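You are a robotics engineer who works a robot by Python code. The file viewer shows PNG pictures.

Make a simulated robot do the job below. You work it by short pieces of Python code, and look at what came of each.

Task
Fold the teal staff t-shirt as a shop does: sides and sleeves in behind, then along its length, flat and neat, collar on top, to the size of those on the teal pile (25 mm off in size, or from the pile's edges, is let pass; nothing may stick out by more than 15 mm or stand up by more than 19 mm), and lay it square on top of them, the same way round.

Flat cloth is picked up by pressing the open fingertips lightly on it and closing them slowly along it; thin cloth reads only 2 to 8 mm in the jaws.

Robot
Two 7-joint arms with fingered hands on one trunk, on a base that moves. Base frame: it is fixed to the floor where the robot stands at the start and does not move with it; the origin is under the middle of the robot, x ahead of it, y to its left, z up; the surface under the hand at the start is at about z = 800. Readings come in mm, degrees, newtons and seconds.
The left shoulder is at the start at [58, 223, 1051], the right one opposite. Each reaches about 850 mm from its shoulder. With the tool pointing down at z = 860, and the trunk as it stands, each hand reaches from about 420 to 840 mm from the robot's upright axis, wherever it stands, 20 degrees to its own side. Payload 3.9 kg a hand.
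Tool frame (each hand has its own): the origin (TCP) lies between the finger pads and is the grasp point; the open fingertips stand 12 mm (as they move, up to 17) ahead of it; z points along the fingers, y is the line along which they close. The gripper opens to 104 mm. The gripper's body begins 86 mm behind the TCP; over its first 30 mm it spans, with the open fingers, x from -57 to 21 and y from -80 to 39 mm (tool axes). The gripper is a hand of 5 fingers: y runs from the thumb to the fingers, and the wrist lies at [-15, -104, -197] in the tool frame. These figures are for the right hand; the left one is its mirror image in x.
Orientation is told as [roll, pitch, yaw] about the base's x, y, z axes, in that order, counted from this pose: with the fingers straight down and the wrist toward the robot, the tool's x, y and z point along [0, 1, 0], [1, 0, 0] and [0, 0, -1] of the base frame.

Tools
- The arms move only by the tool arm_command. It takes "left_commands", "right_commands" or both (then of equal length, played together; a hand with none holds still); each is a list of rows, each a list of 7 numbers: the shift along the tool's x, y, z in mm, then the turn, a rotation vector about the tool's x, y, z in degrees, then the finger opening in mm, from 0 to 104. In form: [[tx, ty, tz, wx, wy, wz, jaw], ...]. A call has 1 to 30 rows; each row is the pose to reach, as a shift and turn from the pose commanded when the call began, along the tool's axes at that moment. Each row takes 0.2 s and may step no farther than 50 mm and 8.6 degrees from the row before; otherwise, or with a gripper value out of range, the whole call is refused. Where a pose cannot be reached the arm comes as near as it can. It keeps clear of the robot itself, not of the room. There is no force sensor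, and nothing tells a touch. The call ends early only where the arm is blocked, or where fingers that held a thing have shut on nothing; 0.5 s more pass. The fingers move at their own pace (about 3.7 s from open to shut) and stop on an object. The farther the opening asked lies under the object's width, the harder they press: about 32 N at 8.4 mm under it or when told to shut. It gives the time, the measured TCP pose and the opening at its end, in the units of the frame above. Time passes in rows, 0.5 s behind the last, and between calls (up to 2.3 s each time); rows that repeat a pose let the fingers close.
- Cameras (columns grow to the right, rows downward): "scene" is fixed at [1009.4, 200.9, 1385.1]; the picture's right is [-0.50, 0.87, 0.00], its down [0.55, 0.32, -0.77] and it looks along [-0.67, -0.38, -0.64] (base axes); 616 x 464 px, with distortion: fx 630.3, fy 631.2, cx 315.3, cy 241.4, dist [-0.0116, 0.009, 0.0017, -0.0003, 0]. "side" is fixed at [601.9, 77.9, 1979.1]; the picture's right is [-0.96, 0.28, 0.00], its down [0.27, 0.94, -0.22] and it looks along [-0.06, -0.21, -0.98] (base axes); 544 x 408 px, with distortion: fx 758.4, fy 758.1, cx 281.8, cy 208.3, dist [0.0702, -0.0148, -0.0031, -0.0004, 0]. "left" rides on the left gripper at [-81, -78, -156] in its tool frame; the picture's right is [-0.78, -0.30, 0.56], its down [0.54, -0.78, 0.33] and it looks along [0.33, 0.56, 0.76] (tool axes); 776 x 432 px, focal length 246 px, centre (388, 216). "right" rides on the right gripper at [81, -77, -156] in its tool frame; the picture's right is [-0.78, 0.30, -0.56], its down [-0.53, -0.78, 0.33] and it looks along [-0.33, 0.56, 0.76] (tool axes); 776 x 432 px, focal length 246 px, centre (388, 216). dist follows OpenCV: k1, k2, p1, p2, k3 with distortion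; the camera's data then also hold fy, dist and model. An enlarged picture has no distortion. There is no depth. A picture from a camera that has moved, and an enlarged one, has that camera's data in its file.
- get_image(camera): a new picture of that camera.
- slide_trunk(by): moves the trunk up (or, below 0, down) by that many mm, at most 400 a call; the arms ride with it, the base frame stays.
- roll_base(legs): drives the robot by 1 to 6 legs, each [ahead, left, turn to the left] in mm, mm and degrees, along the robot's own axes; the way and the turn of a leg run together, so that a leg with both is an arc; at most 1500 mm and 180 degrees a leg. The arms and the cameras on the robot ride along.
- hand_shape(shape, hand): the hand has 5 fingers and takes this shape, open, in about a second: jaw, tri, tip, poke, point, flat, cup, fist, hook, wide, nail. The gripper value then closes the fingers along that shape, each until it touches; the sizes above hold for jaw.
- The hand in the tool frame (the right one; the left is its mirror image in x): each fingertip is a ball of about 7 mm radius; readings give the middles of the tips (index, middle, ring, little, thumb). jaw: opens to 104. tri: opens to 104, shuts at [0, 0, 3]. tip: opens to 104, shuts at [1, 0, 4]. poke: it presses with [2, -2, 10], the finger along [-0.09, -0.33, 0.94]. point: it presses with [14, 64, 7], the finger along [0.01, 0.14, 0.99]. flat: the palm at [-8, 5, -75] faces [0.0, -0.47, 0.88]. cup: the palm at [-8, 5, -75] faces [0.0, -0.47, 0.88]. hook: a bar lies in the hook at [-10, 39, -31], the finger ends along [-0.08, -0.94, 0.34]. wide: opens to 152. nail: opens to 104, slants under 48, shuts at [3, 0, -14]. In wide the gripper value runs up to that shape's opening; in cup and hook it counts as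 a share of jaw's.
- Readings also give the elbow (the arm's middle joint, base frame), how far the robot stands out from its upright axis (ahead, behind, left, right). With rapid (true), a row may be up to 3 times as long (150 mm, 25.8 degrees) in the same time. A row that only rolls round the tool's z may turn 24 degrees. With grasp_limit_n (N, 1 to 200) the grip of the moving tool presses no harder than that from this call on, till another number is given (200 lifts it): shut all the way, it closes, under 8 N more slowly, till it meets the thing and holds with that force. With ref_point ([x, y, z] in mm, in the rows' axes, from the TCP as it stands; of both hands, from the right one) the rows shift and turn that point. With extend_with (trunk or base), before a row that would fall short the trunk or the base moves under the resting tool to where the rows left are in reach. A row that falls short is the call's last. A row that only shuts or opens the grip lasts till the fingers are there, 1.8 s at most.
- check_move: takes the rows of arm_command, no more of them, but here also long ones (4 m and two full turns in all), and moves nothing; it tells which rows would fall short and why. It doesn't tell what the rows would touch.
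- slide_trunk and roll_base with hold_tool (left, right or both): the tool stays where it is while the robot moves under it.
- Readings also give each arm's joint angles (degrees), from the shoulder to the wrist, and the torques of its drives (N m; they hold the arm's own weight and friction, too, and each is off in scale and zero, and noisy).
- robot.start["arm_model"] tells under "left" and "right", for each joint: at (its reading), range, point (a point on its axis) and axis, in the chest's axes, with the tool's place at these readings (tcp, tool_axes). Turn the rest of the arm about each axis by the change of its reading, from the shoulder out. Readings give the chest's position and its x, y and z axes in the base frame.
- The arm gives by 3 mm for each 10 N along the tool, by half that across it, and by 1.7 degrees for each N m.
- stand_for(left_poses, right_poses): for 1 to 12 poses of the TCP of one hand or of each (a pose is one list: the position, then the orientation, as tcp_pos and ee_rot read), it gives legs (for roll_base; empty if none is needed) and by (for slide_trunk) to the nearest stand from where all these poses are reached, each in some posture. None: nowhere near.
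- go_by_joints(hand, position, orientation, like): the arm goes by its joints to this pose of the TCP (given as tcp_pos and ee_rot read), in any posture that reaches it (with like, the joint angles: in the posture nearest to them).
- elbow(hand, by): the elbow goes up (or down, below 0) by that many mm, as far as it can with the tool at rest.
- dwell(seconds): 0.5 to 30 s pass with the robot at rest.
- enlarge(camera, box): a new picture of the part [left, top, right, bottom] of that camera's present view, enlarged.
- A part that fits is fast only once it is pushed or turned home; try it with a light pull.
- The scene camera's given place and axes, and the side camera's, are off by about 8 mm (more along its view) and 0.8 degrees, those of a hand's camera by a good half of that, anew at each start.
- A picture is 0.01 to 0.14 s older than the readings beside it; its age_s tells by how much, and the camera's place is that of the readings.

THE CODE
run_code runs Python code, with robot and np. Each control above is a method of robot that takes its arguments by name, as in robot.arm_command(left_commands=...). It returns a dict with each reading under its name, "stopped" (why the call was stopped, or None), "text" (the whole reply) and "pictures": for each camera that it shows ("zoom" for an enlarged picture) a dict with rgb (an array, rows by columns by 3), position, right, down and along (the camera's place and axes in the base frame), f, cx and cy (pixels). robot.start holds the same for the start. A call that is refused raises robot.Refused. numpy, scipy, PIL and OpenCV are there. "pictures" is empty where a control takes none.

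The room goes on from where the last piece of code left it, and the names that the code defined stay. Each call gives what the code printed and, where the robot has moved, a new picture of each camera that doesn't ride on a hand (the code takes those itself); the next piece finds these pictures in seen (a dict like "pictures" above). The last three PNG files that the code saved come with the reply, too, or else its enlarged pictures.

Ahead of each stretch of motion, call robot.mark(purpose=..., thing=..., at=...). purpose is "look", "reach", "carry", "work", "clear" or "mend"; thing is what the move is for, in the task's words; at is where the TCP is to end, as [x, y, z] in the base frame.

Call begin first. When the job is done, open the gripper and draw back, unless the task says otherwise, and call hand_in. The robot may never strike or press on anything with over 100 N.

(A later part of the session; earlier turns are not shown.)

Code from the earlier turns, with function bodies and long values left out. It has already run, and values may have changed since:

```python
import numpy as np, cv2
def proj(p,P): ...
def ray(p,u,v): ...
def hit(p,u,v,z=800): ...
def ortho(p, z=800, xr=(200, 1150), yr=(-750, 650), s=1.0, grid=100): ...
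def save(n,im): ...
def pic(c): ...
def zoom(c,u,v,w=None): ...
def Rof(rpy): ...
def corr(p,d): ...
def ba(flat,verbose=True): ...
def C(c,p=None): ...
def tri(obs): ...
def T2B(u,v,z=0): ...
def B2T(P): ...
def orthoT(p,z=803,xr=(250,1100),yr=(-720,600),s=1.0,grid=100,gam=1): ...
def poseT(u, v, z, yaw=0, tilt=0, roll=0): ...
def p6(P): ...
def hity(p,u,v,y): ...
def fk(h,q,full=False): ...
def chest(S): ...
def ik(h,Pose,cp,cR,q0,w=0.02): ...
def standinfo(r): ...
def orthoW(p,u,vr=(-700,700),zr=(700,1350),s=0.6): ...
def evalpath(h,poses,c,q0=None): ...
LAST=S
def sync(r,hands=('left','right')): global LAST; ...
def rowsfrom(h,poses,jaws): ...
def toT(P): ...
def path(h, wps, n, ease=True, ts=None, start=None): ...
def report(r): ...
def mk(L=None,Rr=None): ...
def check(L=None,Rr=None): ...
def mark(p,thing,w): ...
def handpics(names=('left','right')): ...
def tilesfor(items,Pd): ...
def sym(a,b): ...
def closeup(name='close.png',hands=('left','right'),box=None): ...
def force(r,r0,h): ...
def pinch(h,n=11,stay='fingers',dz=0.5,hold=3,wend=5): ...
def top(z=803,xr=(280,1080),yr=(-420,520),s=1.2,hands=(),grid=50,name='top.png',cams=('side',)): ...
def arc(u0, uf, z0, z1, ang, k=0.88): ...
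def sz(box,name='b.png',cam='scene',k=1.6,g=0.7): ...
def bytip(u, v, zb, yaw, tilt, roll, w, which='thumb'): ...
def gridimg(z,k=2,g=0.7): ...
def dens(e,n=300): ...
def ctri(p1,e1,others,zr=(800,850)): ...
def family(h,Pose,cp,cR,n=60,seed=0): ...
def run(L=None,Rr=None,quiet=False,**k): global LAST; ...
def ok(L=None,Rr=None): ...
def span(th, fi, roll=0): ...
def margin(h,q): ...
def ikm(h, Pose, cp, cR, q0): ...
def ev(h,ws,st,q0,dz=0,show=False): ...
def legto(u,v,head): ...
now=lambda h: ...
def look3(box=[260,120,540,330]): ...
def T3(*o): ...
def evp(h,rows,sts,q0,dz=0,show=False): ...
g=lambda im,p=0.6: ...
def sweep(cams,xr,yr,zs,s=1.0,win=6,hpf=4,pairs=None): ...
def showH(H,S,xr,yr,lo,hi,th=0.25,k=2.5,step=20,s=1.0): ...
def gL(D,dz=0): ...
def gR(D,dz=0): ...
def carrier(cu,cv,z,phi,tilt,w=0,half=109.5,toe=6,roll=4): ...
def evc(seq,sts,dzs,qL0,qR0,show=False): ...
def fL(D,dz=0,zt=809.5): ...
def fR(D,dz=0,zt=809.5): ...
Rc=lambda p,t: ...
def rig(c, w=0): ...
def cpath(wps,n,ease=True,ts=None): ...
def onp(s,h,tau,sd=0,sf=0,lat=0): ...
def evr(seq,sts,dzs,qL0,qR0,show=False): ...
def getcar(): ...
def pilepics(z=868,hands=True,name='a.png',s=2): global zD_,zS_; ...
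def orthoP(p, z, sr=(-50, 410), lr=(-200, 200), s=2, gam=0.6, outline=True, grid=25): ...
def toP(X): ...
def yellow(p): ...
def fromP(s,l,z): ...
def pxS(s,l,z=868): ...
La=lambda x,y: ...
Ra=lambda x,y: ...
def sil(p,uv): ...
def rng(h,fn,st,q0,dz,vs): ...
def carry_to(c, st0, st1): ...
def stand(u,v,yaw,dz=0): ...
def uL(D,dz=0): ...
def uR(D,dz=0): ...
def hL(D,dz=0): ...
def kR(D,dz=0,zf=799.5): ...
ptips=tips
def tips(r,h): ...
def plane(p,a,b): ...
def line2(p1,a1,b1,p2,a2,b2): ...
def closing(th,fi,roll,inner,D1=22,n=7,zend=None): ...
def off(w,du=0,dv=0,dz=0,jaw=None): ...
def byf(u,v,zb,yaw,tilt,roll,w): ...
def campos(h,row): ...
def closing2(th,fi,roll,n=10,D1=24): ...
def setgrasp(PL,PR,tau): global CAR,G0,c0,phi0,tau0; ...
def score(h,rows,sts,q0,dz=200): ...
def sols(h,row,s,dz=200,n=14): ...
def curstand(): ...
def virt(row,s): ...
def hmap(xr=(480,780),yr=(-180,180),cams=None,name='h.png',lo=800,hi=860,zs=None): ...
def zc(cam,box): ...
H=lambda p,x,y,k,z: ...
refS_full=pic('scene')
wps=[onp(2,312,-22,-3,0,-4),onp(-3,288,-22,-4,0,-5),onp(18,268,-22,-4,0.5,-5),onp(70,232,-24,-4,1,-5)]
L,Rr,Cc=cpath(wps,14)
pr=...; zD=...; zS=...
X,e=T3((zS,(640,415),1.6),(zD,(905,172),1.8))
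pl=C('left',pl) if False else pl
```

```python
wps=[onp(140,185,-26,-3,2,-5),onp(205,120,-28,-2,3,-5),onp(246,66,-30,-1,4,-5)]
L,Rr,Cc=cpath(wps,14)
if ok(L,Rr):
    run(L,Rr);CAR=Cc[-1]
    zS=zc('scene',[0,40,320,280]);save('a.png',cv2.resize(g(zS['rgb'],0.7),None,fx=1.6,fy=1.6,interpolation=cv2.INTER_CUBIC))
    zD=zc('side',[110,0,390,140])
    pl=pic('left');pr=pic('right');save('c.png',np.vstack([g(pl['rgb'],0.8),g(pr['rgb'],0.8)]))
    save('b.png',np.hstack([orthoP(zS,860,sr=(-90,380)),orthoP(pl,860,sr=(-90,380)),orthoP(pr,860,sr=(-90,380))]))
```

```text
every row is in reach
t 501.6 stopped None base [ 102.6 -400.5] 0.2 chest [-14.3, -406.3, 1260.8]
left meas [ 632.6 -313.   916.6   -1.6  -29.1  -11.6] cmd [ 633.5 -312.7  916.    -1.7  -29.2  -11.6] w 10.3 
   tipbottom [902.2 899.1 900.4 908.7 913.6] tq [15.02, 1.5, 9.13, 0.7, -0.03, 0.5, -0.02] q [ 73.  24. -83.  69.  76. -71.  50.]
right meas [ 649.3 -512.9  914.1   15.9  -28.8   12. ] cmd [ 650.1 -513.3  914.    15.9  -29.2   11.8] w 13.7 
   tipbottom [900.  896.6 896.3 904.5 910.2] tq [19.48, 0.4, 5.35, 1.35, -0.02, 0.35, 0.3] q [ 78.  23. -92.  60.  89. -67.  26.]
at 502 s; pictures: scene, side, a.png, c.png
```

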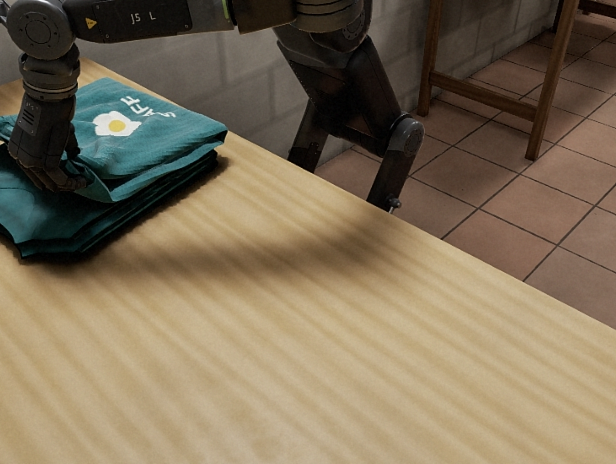

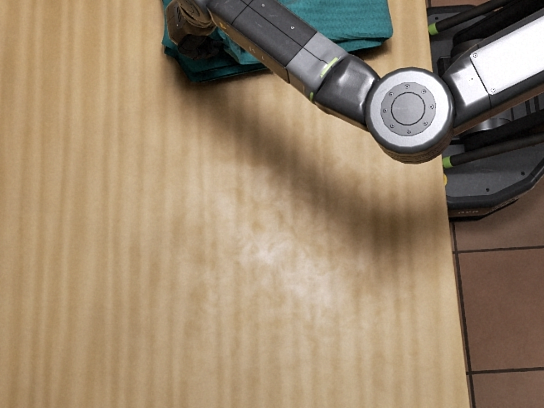

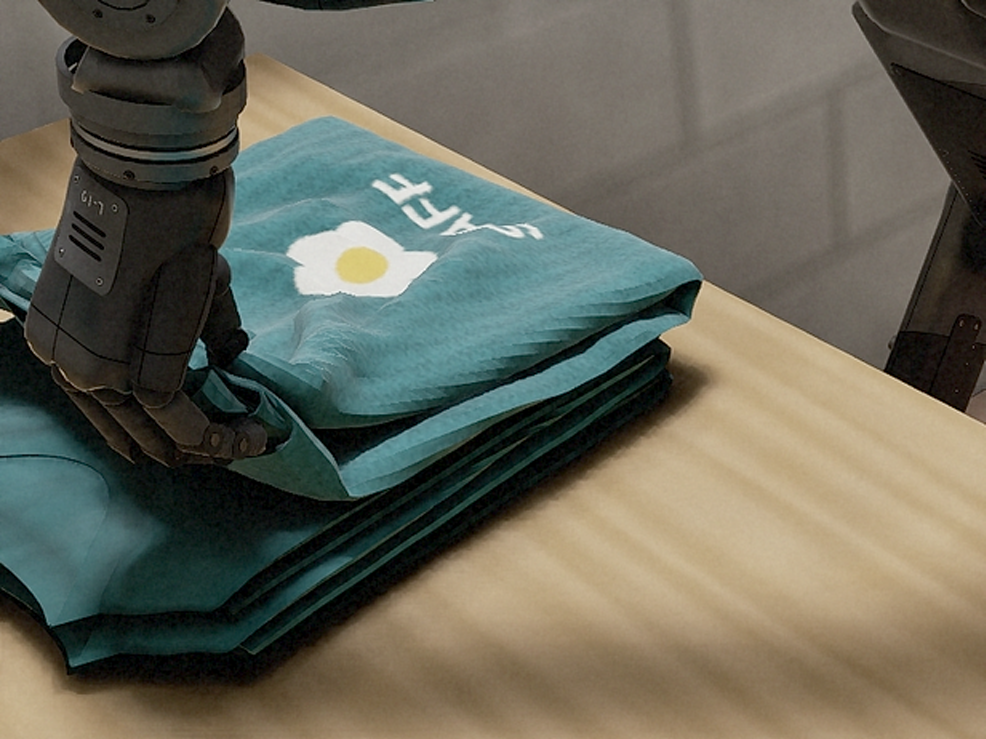

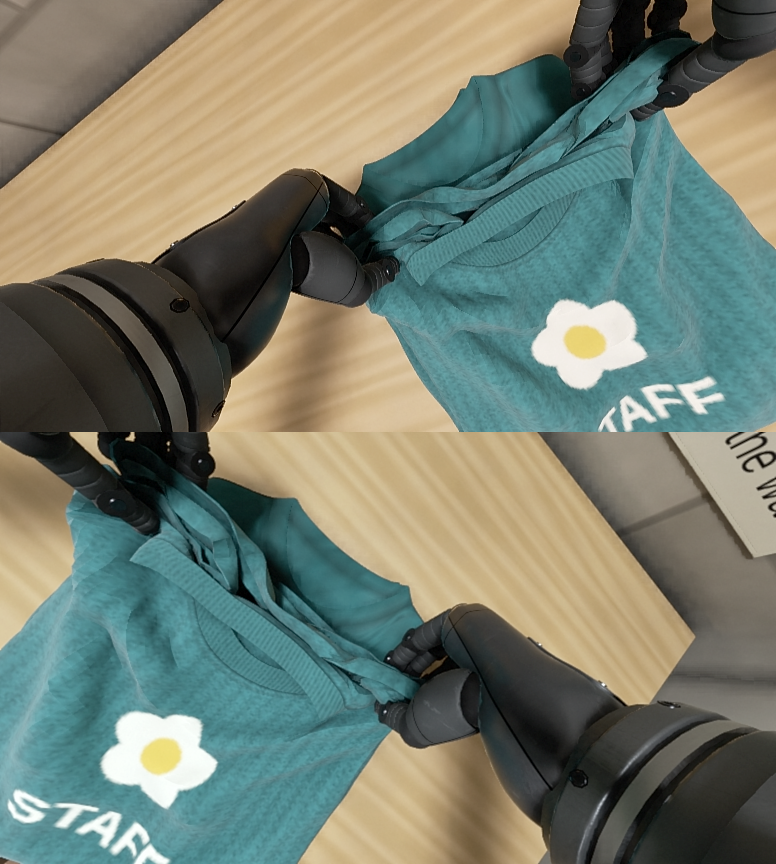

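```python
save('a.png',np.hstack([orthoP(zS,870,sr=(-70,380)),orthoP(zD,870,sr=(-70,380),lr=(0,200))]))
save('b.png',np.hstack([orthoP(pl,875,sr=(-70,380)),orthoP(pr,875,sr=(-70,380))]))
zD2=zc('side',[330,0,410,60]);save('c.png',cv2.resize(g(zD2['rgb'],0.6),None,fx=1.6,fy=1.6,interpolation=cv2.INTER_CUBIC))
```

```text
at 505 s; pictures: a.png, b.png, c.png
```

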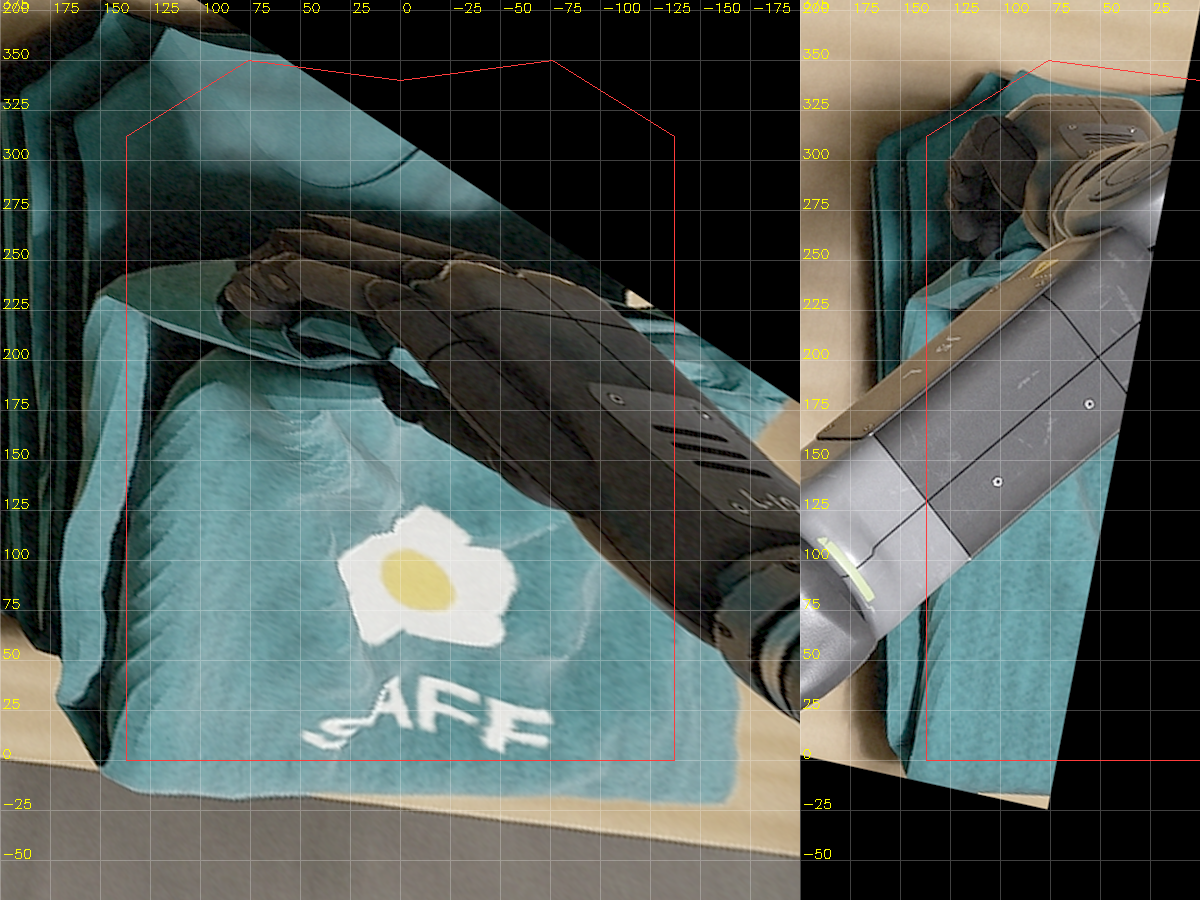

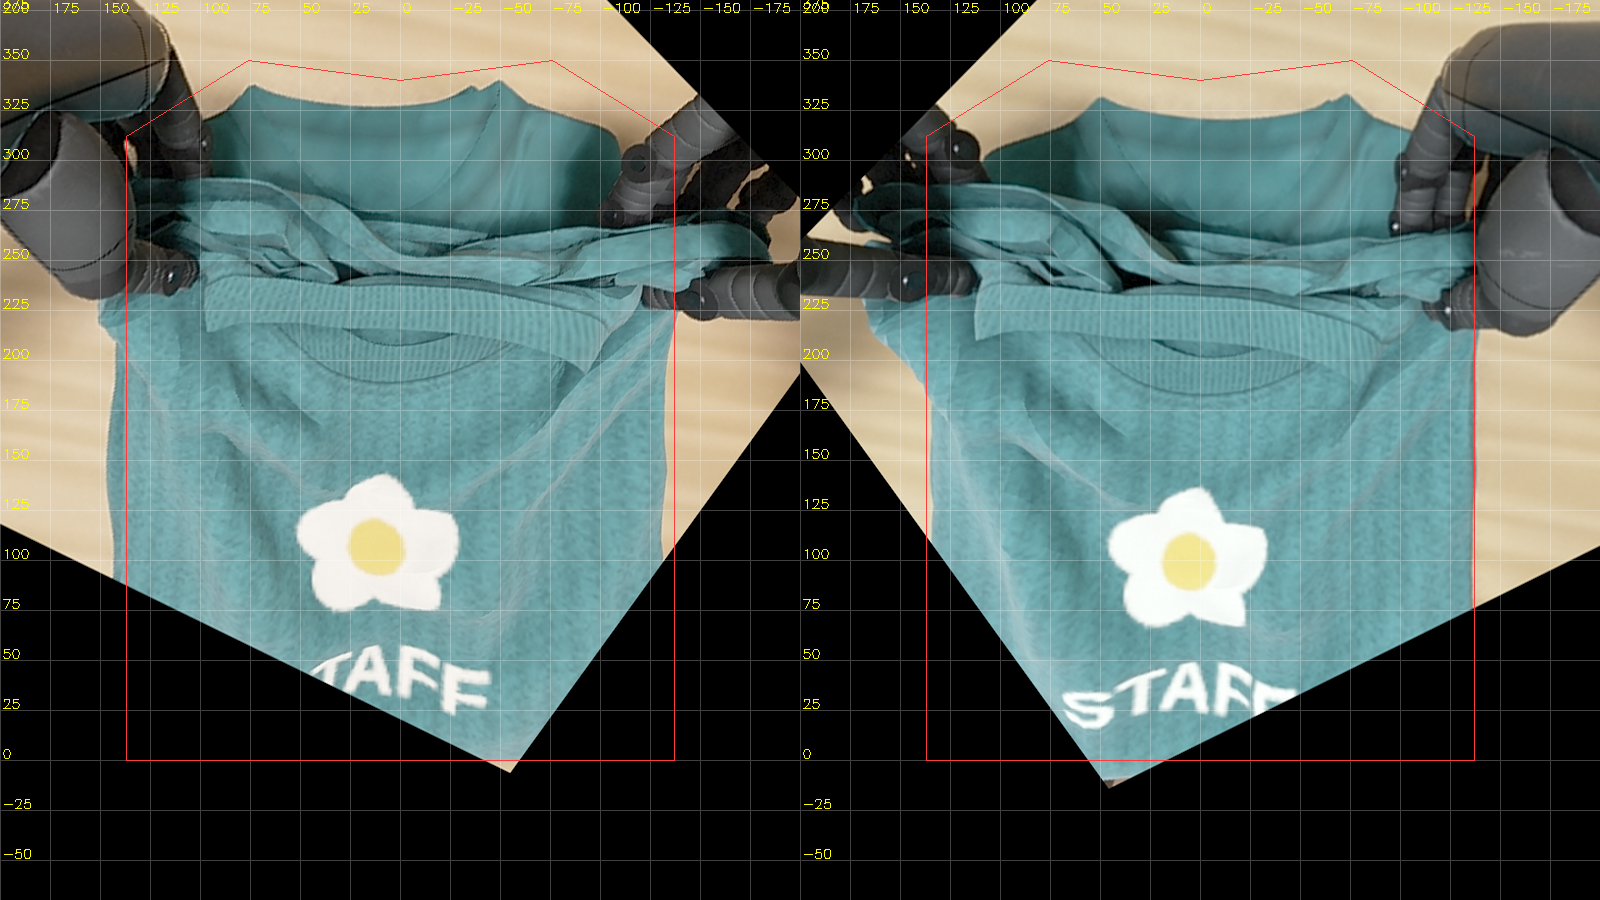

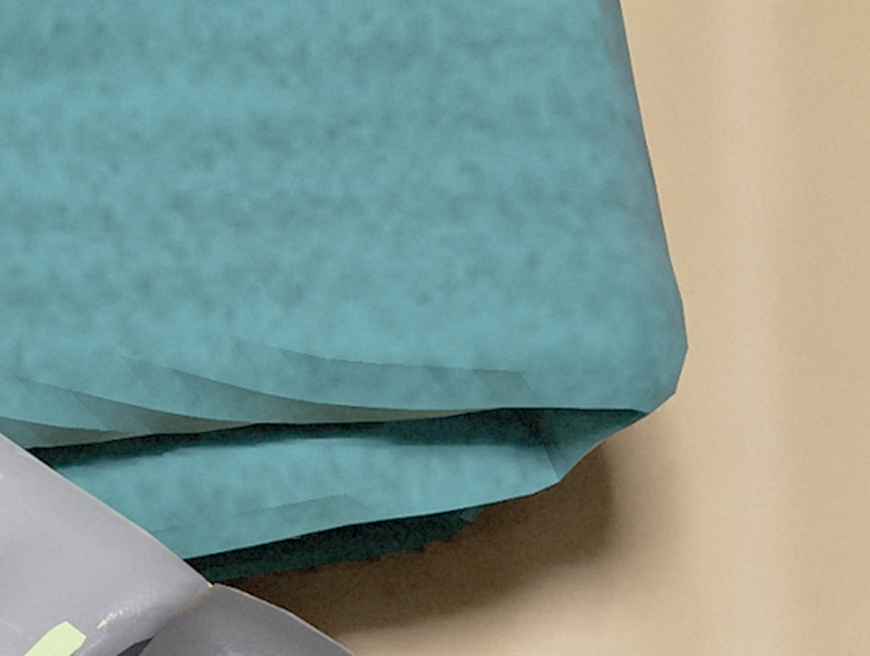

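```python
for tau in (-30,-40,-50):
    L,Rr,Cc=cpath([onp(270,26,tau,0,4,-6)],6);print(tau,ptips('left',L[-1])[:,2]-849,ptips('right',Rr[-1])[:,2]-849);ok(L,Rr)
print([ (j['range']) for j in robot.start['arm_model']['left']['joints']] if 'joints' in robot.start['arm_model']['left'] else robot.start['arm_model']['left'])
a=robot.enlarge(camera='left',box=[320,20,720,320])['pictures']['zoom'];save('a.png',cv2.resize(g(a['rgb'],0.7),None,fx=1.8,fy=1.8,interpolation=cv2.INTER_CUBIC))
a=robot.enlarge(camera='right',box=[56,10,456,310])['pictures']['zoom'];save('b.png',cv2.resize(g(a['rgb'],0.7),None,fx=1.8,fy=1.8,interpolation=cv2.INTER_CUBIC))
```

```text
-30 [13.2 10.2 10.3 17.  20.3] [13.2 10.2 10.3 16.9 20.3]
every row is in reach
-40 [12.7  9.6  9.  14.1 21.8] [12.7  9.5  9.  14.  21.8]
right hand would fall short: row 6 (row 6: the arm is stretched; short by 5.0 mm and 1.0 degrees; the last pose is in reach with the trunk moved by -150.0 mm; with extend_with the robot looks for a place from which the rows are in reach)
-50 [12.3  9.2  8.  11.4 23.1] [12.3  9.2  8.  11.2 23.1]
left hand would fall short: row 5, 6 (row 5: the arm is stretched; short by 3.0 mm and 1.0 degrees; the last pose is in reach with the trunk moved by -50.0 mm; with extend_with the robot looks for a place from which the rows are in reach)
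right hand would fall short: row 4, 5, 6 (row 4: the arm is stretched; short by 6.0 mm and 3.0 degrees; the last pose is in reach with the trunk moved by -250.0 mm; with extend_with the robot looks for a place from which the rows are in reach)
{'at': [116.55, 37.47, -73.46, 103.93, 75.51, -97.55, 63.27], 'range': [[-66.0, 170.0], [-23.0, 147.0], [-147.0, 147.0], [2.0, 144.0], [-164.0, 164.0], [-115.0, 115.0], [-172.0, 172.0]], 'point': [[38.1, 153.9, 0.3], [38.1, 223.4, 0.3], [107.9, 283.2, 35.3], [278.4, 407.5, 127.2], [314.5, 330.0, 176.8], [357.9, 148.1, 262.2], [398.0, 148.1, 224.4]], 'axis': [[-0.0001, -1.0, 0.0004], [-0.4485, 0.0003, 0.8938], [-0.7094, -0.6084, -0.3558], [0.5847, -0.2262, -0.7791], [-0.2111, 0.8848, -0.4153], [-0.6121, -0.451, -0.6496], [-0.7277, -0.0002, 0.6859]], 'slides': [False, False, False, False, False, False, False], 'tcp': [494.1, 133.1, 85.3], 'tool_axes': [[-0.001, 1.0, -0.0009], [0.9857, 0.0012, 0.1684], [0.1684, -0.0007, -0.9857]]}
at 508 s; pictures: scene, side, a.png, b.png
```

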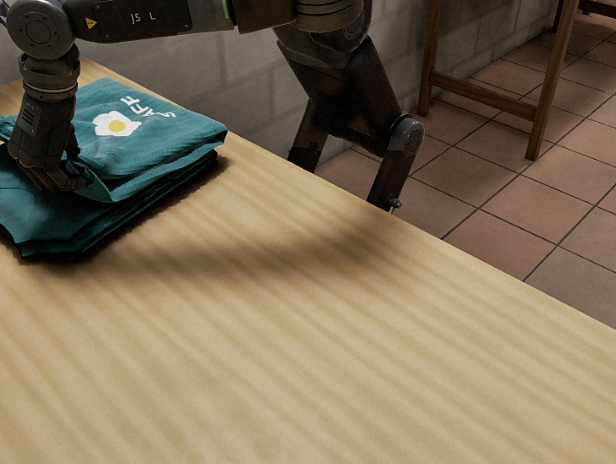

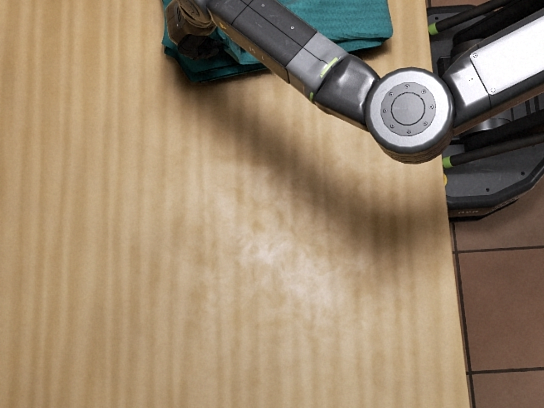

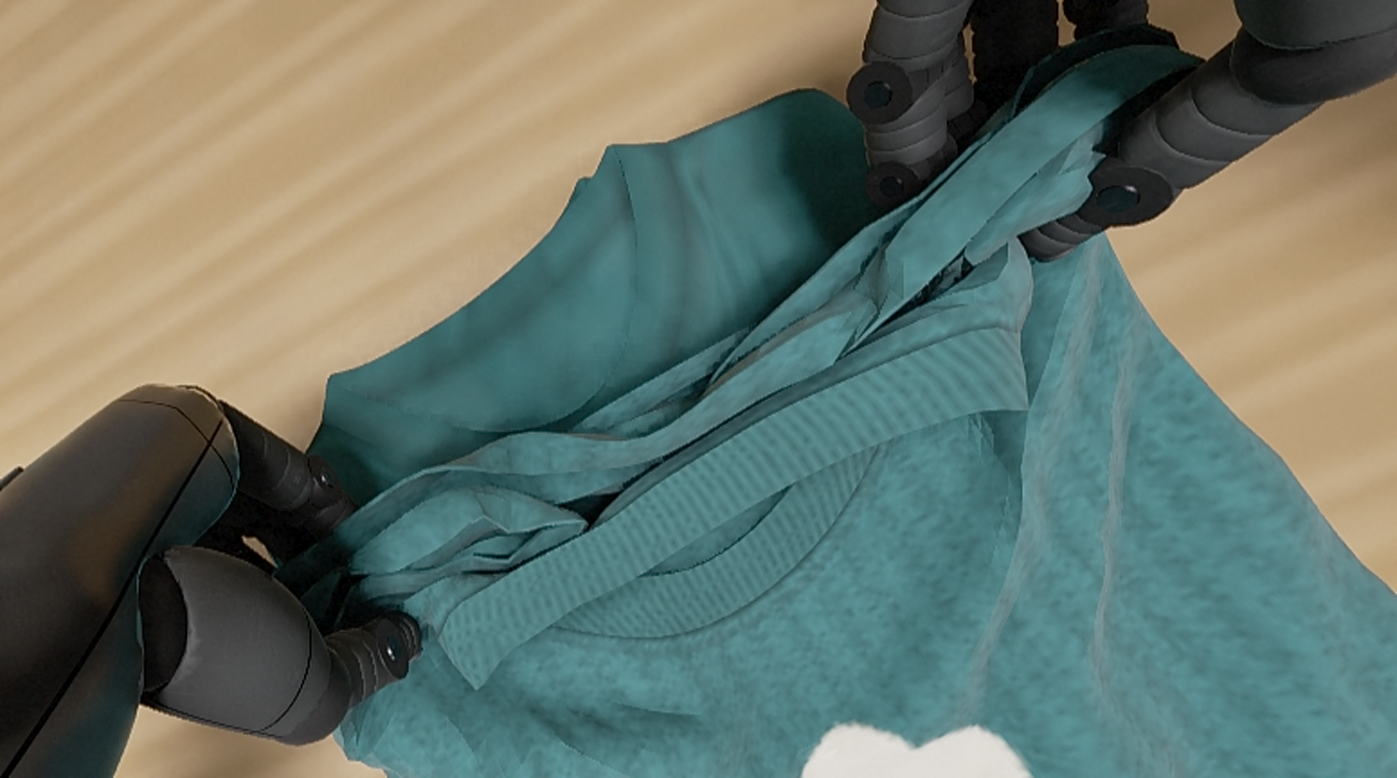

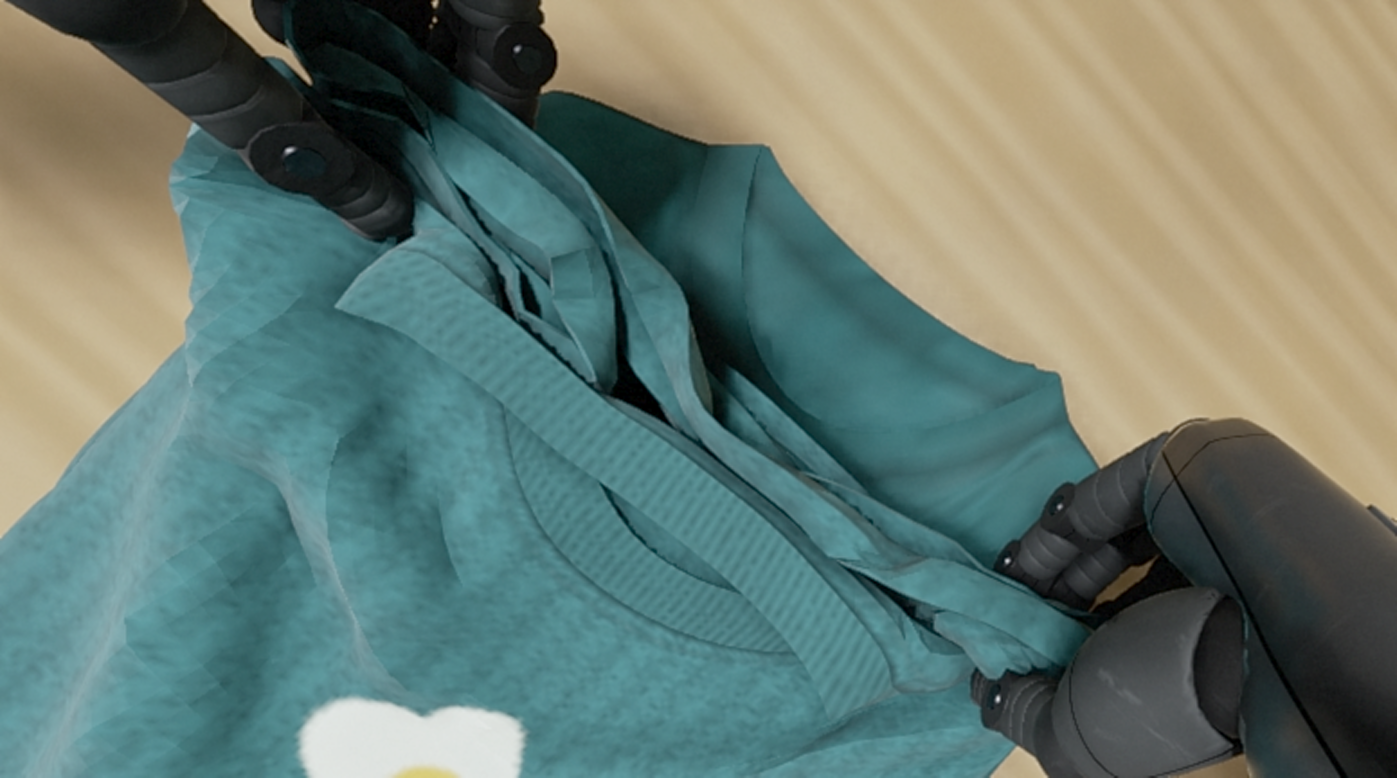

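```python
print(curstand())
```

```text
(np.float64(102.5851817697787), np.float64(-400.5257301113893), 0.20000000000000107)
at 508 s; pictures: none, as the robot has not moved
```

```python
qL=np.array(LAST['left_joint angles']);qR=np.array(LAST['right_joint angles'])
seq=[list(CAR),onp(258,45,-42,0,4,-6),onp(270,26,-55,0,4,-6),onp(300,26,-55,0,4,-6),onp(340,26,-45,0,4,-6),onp(380,26,-35,0,4,-6),onp(380,80,-25,0,4,-6),onp(150,60,0,0,0,-6),onp(20,40,0,0,0,-6)]
for u in (103,145,185):
    for dz in (200,100,50,0):
        print(u,dz,evr(seq,[(u,-400.5,0.2)]*len(seq),[dz]*len(seq),qL,qR))
print(evr(seq,[(185,-400.5,0.2)]*len(seq),[100]*len(seq),qL,qR,True))
print([ (k,v) for k,v in LAST.items() if 'out' in k])
```

```text
103 200 L 0/J6:43 0/J2:35 25/J4:5 44/J4:5 44/J4:5 46/J4:5 13/J4:5 0/J4:28 0/J4:10 | R 0/J2:45 0/J4:12 43/J4:5 62/J4:5 63/J4:5 65/J4:5 32/J4:5 174/J4:1 250/J4:1
103 100 L 0/J6:32 0/J6:27 0/J6:20 15/J4:5 17/J4:5 18/J4:5 0/J4:28 0/J4:17 17/J4:1 | R 0/J6:38 0/J6:28 15/J4:5 35/J4:5 36/J4:5 38/J4:5 11/J4:5 202/J4:1 20/J4:1
103 50 L 0/J6:27 0/J6:24 0/J6:20 4/J4:5 7/J4:5 8/J4:5 15/J4:1 0/J4:13 30/J4:1 | R 0/J6:31 0/J6:24 3/J4:5 24/J4:5 26/J4:5 28/J4:5 4/J4:5 211/J4:1 35/J4:1
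103 0 L 0/J6:24 0/J6:24 0/J6:21 0/J6:17 0/J4:13 1/J4:6 0/J3:28 0/J4:12 34/J4:1 | R 0/J6:26 0/J6:23 0/J6:14 16/J4:5 19/J4:5 21/J4:5 0/J4:11 0/J4:16 40/J4:1
145 200 L 0/J6:43 0/J6:37 0/J4:16 17/J4:5 17/J4:5 18/J4:5 0/J2:34 0/J4:20 0/J4:5 | R 0/J6:48 0/J6:38 16/J4:5 36/J4:5 36/J4:5 37/J4:5 4/J4:5 201/J4:1 275/J4:1
145 100 L 0/J6:32 0/J6:27 0/J6:23 0/J6:23 0/J6:30 0/J4:30 0/J2:42 0/J4:9 40/J4:1 | R 0/J6:38 0/J6:30 0/J6:22 7/J4:5 9/J4:5 10/J4:5 0/J2:36 0/J4:12 50/J4:1
145 50 L 0/J6:26 0/J6:25 0/J6:23 0/J6:23 0/J6:30 0/J2:37 0/J6:42 0/J4:6 51/J4:1 | R 0/J6:33 0/J6:25 0/J6:21 0/J6:18 0/J4:16 0/J4:8 0/J3:33 0/J4:8 64/J4:1
145 0 L 0/J6:24 0/J6:24 0/J6:23 0/J6:23 0/J6:29 0/J6:36 0/J3:40 0/J4:4 53/J4:1 | R 0/J6:26 0/J6:24 0/J6:21 0/J6:19 0/J3:25 0/J3:25 0/J3:25 0/J4:7 67/J4:1
185 200 L 0/J6:42 0/J6:38 0/J6:29 0/J6:28 0/J4:28 0/J4:27 0/J2:43 0/J4:13 1/J4:1 | R 0/J6:49 0/J6:40 0/J6:27 10/J4:5 11/J4:5 11/J4:5 0/J2:37 0/J4:16 13/J4:1
185 100 L 0/J6:31 0/J6:28 0/J6:24 0/J6:24 0/J6:30 0/J6:37 0/J6:40 0/J4:2 56/J4:1 | R 0/J6:38 0/J6:31 0/J6:24 0/J6:23 0/J6:31 0/J2:35 0/J2:44 0/J4:4 77/J4:1
185 50 L 0/J6:25 0/J6:25 0/J6:24 0/J6:24 0/J6:30 0/J6:36 0/J6:39 9/J4:1 66/J4:1 | R 0/J6:33 0/J6:26 0/J6:23 0/J6:23 0/J6:30 0/J2:38 0/J3:42 2/J4:1 90/J4:1
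185 0 L 0/J6:24 0/J6:25 0/J6:24 0/J6:24 0/J6:29 0/J6:35 0/J6:38 12/J4:1 66/J4:1 | R 0/J6:27 0/J6:24 0/J6:23 0/J6:23 0/J6:30 0/J3:36 0/J3:36 6/J4:1 93/J4:1
    [ 633. -313.  916.   -2.  -29.  -12.] [ 83.  37. -79. 102.  79. -84.  69.] elbow [ 487.    4. 1103.] wrist [ 644. -267. 1079.]
    [ 646. -312.  894.   -3.  -41.  -14.] [ 81.  32. -78.  87.  87. -87.  60.] elbow [ 499.  -20. 1088.] wrist [ 690. -263. 1050.]
    [ 657. -311.  875.   -6.  -54.  -18.] [ 82.  25. -83.  68.  99. -91.  49.] elbow [ 515.  -55. 1087.] wrist [ 735. -257. 1016.]
    [ 687. -307.  875.   -6.  -54.  -18.] [ 84.  21. -86.  57. 102. -91.  43.] elbow [ 527.  -79. 1098.] wrist [ 765. -254. 1016.]
    [ 727. -302.  875.   -4.  -44.  -15.] [ 86.  20. -87.  56.  96. -85.  40.] elbow [ 529.  -82. 1108.] wrist [ 779. -252. 1028.]
    [ 767. -297.  875.   -2.  -34.  -13.] [ 87.  20. -88.  55.  91. -78.  39.] elbow [ 530.  -84. 1114.] wrist [ 792. -250. 1036.]
    [ 767. -297.  929.   -1.  -24.  -11.] [ 92.  26. -87.  71.  85. -75.  49.] elbow [ 520.  -49. 1143.] wrist [ 763. -254. 1093.]
    [ 534. -326.  909.   -1.    1.   -7.] [ 89.  38. -98. 142.  40. -90. 107.] elbow [ 484.   12. 1123.] wrist [ 462. -291. 1059.]
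    [ 405. -342.  889.   -1.    1.   -7.] [ 116.   -7. -120.  143.   63.  -85.  156.] elbow [ 523. -232. 1264.] wrist [ 360. -371. 1034.]
    [ 650. -513.  914.   16.  -29.   12.] [ 91.  39. -88.  96.  88. -77.  48.] elbow [ 488. -811. 1135.] wrist [ 672. -555. 1077.]
    [ 662. -513.  894.   17.  -41.   14.] [ 88.  31. -88.  80.  96. -84.  40.] elbow [ 509. -774. 1121.] wrist [ 717. -550. 1050.]
    [ 674. -511.  875.   20.  -54.   18.] [ 88.  21. -95.  57. 107. -91.  29.] elbow [ 531. -718. 1116.] wrist [ 763. -545. 1016.]
    [ 704. -508.  875.   20.  -54.   18.] [  90.   13. -100.   43.  112.  -92.   21.] elbow [ 542. -678. 1124.] wrist [ 792. -541. 1016.]
    [ 743. -503.  875.   18.  -44.   15.] [  91.   12. -100.   41.  109.  -84.   19.] elbow [ 543. -673. 1131.] wrist [ 806. -539. 1028.]
    [ 783. -498.  875.   16.  -34.   13.] [  92.   12. -100.   39.  106.  -76.   17.] elbow [ 544. -669. 1134.] wrist [ 819. -538. 1036.]
    [ 783. -498.  929.   16.  -24.   11.] [  99.   21. -100.   60.  100.  -69.   28.] elbow [ 532. -723. 1172.] wrist [ 791. -541. 1093.]
    [ 559. -525.  909.   15.    1.    7.] [ 85.  58. -92. 140.  44. -69.  78.] elbow [ 410. -888. 1120.] wrist [ 497. -577. 1058.]
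    [ 430. -541.  889.   15.    1.    7.] [ 125.   49. -146.  143.   47.  -39.   93.] elbow [ 419. -864. 1253.] wrist [ 464. -600. 1030.]
L 0/J6:31 0/J6:28 0/J6:24 0/J6:24 0/J6:30 0/J6:37 0/J6:40 0/J4:2 56/J4:1 | R 0/J6:38 0/J6:31 0/J6:24 0/J6:23 0/J6:31 0/J2:35 0/J2:44 0/J4:4 77/J4:1
[("left joints allow a turn about the tool's z of", [80.0, -70.0]), ("right joints allow a turn about the tool's z of", [70.0, -50.0]), ('stands out', [630.0, 310.0, 410.0, 400.0])]
at 508 s; pictures: none, as the robot has not moved
```

```python
mark('carry','teal staff t-shirt',onp(270,26,-55,0,4,-6))
r=robot.roll_base(legs=[legto(182,-400.5,0.2)],hold_tool='both');sync(r);report(r)
r=robot.slide_trunk(by=-100,hold_tool='both');sync(r);report(r)
print(getcar(),CAR)
L,Rr,Cc=cpath([onp(258,45,-42,-0.5,4,-6),onp(268,26,-55,0,4,-6)],9)
ok(L,Rr)
```

```text
t 510.6 stopped None base [ 184.6 -401.6] -0.1 chest [62.9, -423.7, 1256.4]
left meas [ 632.6 -312.1  916.6   -1.5  -29.   -11.5] cmd [ 632.6 -312.1  916.6   -1.5  -29.   -11.5] w 10.3 
   tipbottom [902.2 899.1 900.5 908.8 913.6] tq [13.35, 0.88, 10.34, 0.52, 0.06, 0.37, -0.02] q [ 72.  34. -86.  93.  72. -72.  64.]
right meas [ 649.5 -513.1  914.2   15.8  -29.3   11.7] cmd [ 649.5 -513.1  914.2   15.8  -29.3   11.7] w 13.7 
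   tipbottom [900.  896.7 896.4 904.7 910.4] tq [17.14, -0.67, 6.47, 1.07, 0.06, 0.27, 0.18] q [ 79.  34. -96.  85.  84. -65.  43.]
t 512.9 stopped None base [ 184.5 -401.6] -0.1 chest [76.7, -426.8, 1158.1]
left meas [ 633.  -312.   917.4   -1.6  -29.   -11.5] cmd [ 633.  -312.   917.4   -1.6  -29.   -11.5] w 10.3 
   tipbottom [903.  899.9 901.3 909.6 914.4] tq [12.74, 0.36, 10.1, -0.17, -0.04, 0.4, 0.01] q [ 82.  36. -80. 100.  79. -83.  68.]
right meas [ 649.2 -513.1  914.9   15.8  -29.3   11.8] cmd [ 649.2 -513.1  914.9   15.8  -29.3   11.8] w 13.7 
   tipbottom [900.7 897.3 897.1 905.3 911.1] tq [16.43, -0.81, 6.69, 0.49, -0.04, 0.29, 0.16] q [ 91.  38. -91.  94.  90. -76.  47.]
[ 641.08589254 -412.57104041  916.15          4.62170269  -30.           -1.            4.        ] [ 641.77570002 -412.98287228  915.            7.          -30.           -1.            4.        ]
every row is in reach
at 513 s; pictures: scene, side
```

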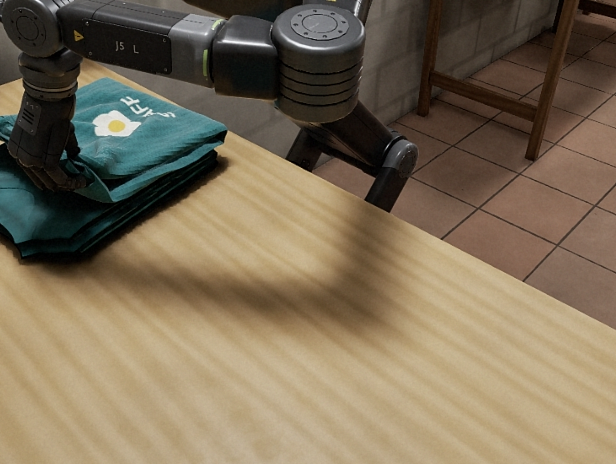

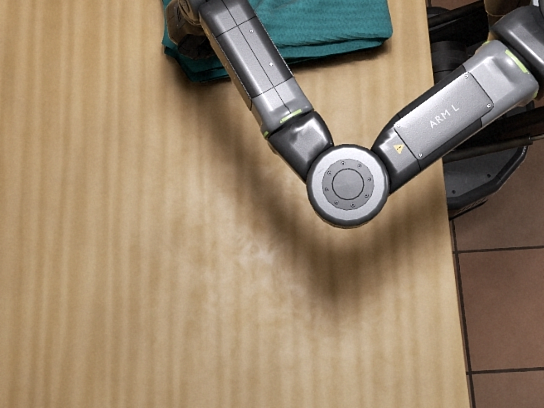

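```python
L,Rr,Cc=cpath([onp(258,46,-42,-0.5,4,-6),onp(268,28,-55,0,4,-6)],9)
run(L,Rr);CAR=Cc[-1]
def look(z=872,hands=True):
    global zS,zD,pl,pr
    zS=zc('scene',[0,50,300,275]);zD=zc('side',[130,0,410,140])
    save('a.png',cv2.resize(g(zS['rgb'],0.65),None,fx=1.8,fy=1.8,interpolation=cv2.INTER_CUBIC))
    save('b.png',np.hstack([orthoP(zS,z,sr=(-50,390)),orthoP(zD,z,sr=(-50,390),lr=(0,200))]))
    if hands:
        pl=pic('left');pr=pic('right');save('c.png',cv2.resize(np.vstack([g(pl['rgb'],0.8),g(pr['rgb'],0.8)]),None,fx=1.4,fy=1.4,interpolation=cv2.INTER_CUBIC))
look()
```

```text
t 518.4 stopped None base [ 184.5 -401.6] -0.1 chest [77.2, -426.8, 1158.1]
left meas [ 655.4 -311.9  875.7   -5.8  -53.5  -18. ] cmd [ 655.4 -311.   877.    -5.9  -53.8  -17.8] w 10.1 
   tipbottom [858.7 855.7 856.6 861.2 875.5] tq [15.12, 0.27, 8.59, 0.65, 0.28, 0.02, 0.04] q [ 78.  24. -79.  66.  96. -93.  49.]
right meas [ 672.8 -512.4  875.3   20.   -53.7   17.9] cmd [ 672.  -511.6  877.    20.2  -53.8   18.1] w 13.5 
   tipbottom [857.7 854.6 854.8 858.5 874.9] tq [19.39, -0.75, 4.74, 0.78, 0.22, -0.14, 0.2] q [ 85.  19. -91.  54. 104. -93.  28.]
at 519 s; pictures: scene, side, a.png, b.png, c.png
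```

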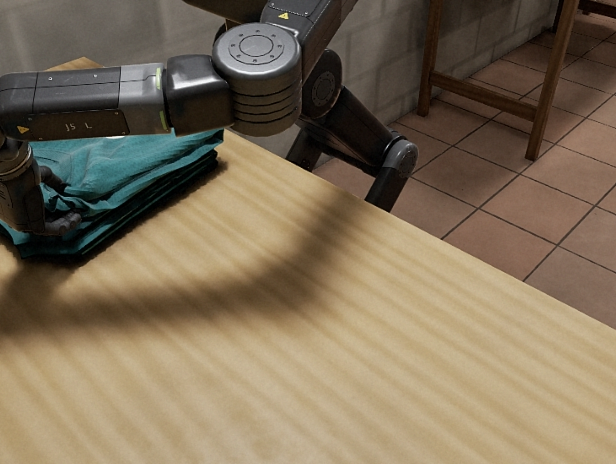

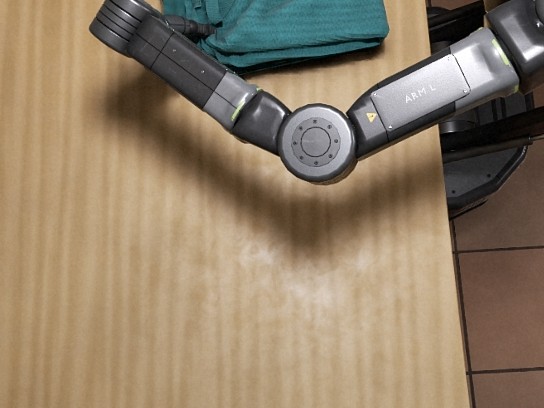

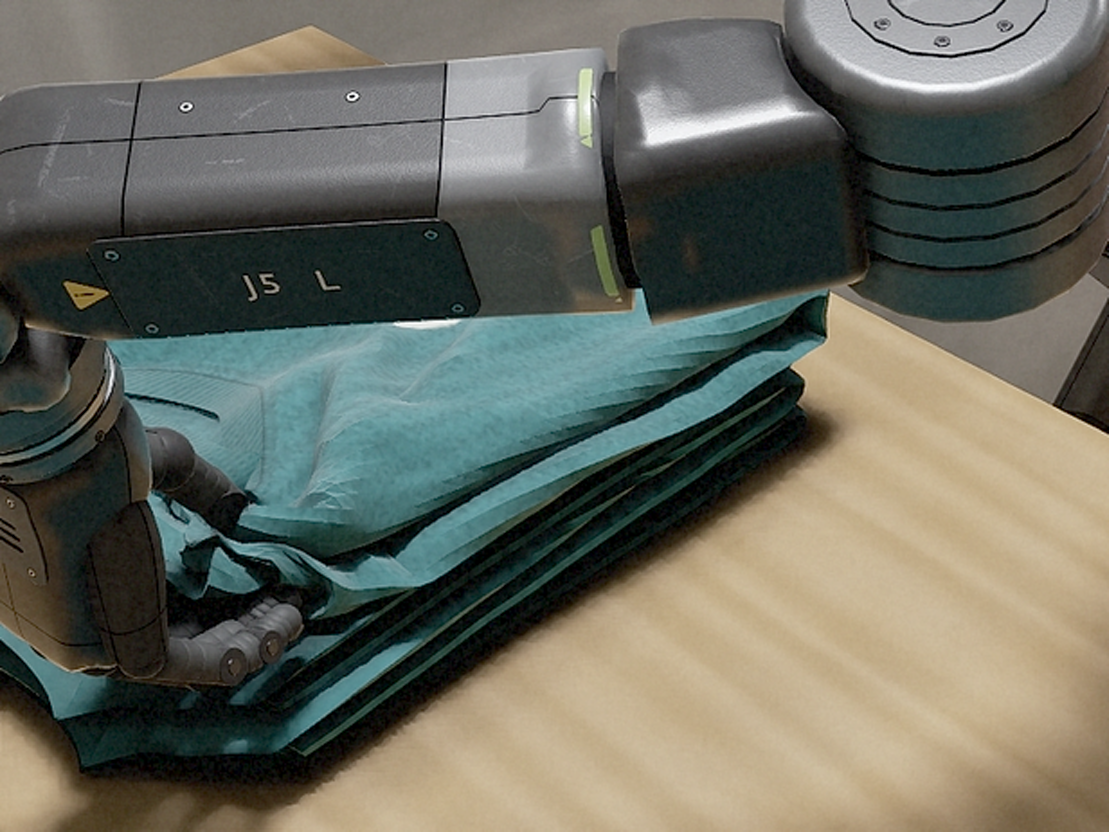

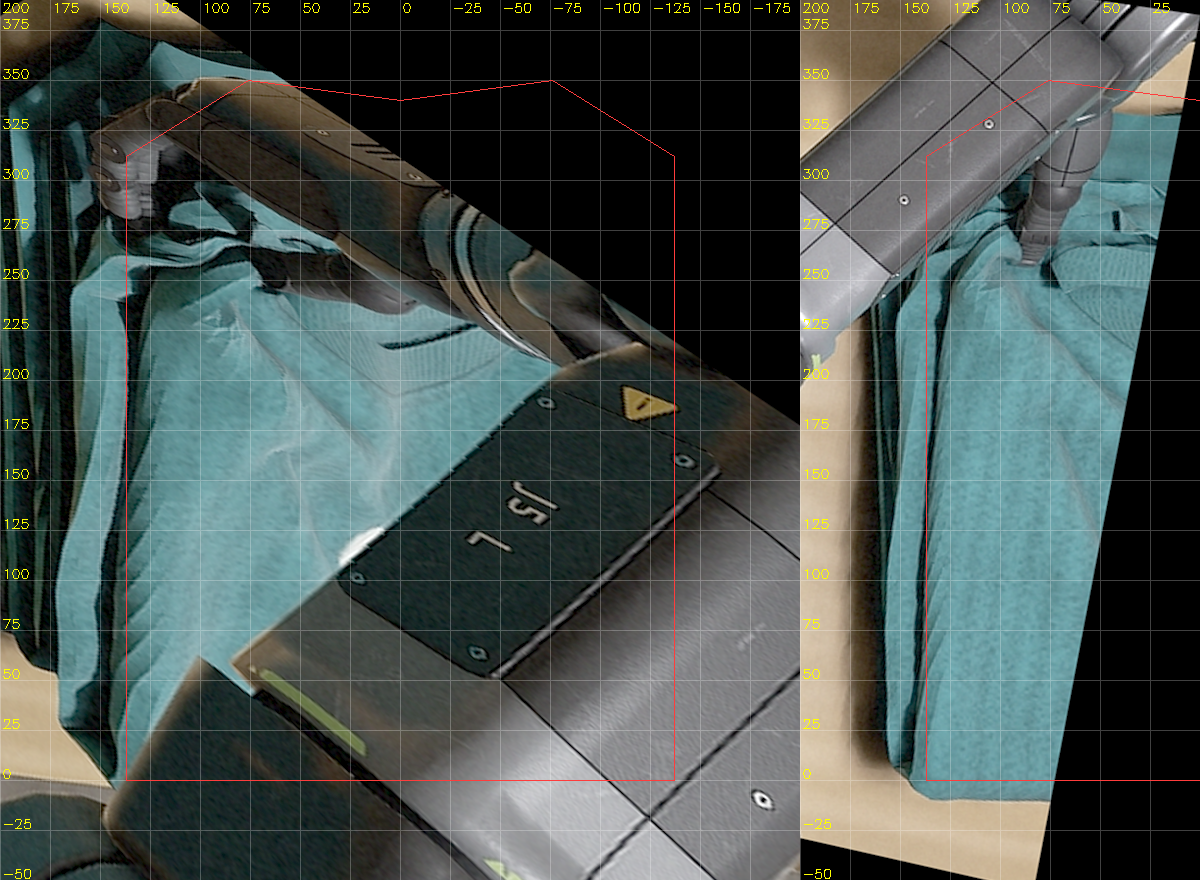

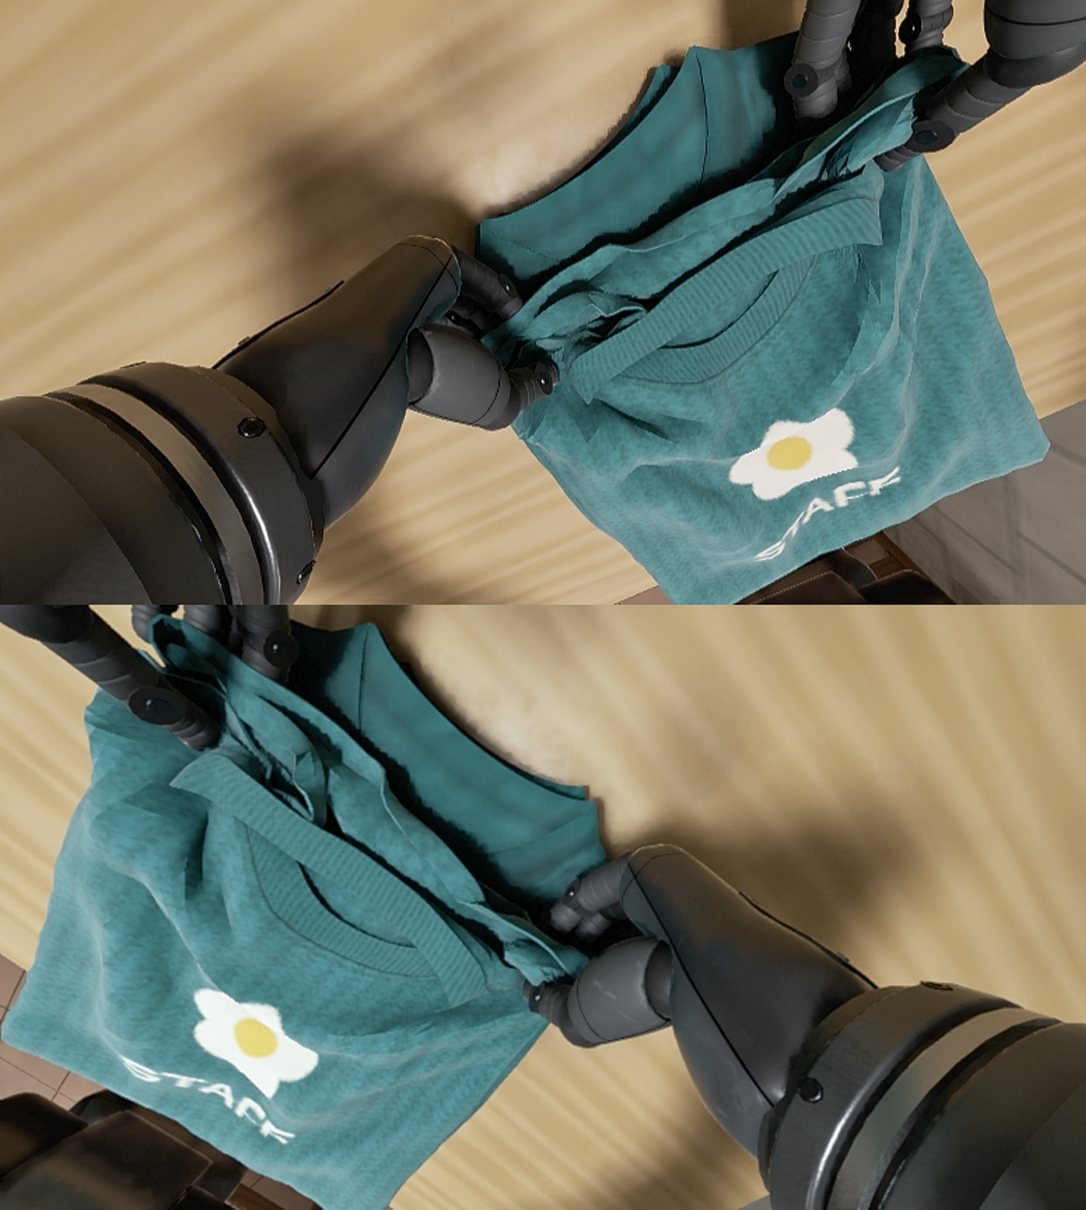

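```python
save('a.png',np.hstack([orthoP(pl,872,sr=(-50,380)),orthoP(pr,872,sr=(-50,380))]))
# right fold corner and left fold corner from the hand cameras
print('R corner by height',[H(pl,1048,447,1.4,z) for z in (865,872,880)])
print('L corner by height',[H(pr,3,1030-604.8,1.4,z) for z in (865,872,880)])
```

```text
R corner by height [array([ -21.7, -147.7,   16. ]), array([  -6.7, -140.1,   23. ]), array([  10.3, -131.3,   31. ])]
L corner by height [array([-23.7, 158.7,  16. ]), array([ -8.8, 150. ,  23. ]), array([  8.2, 140.2,  31. ])]
at 519 s; pictures: a.png
```

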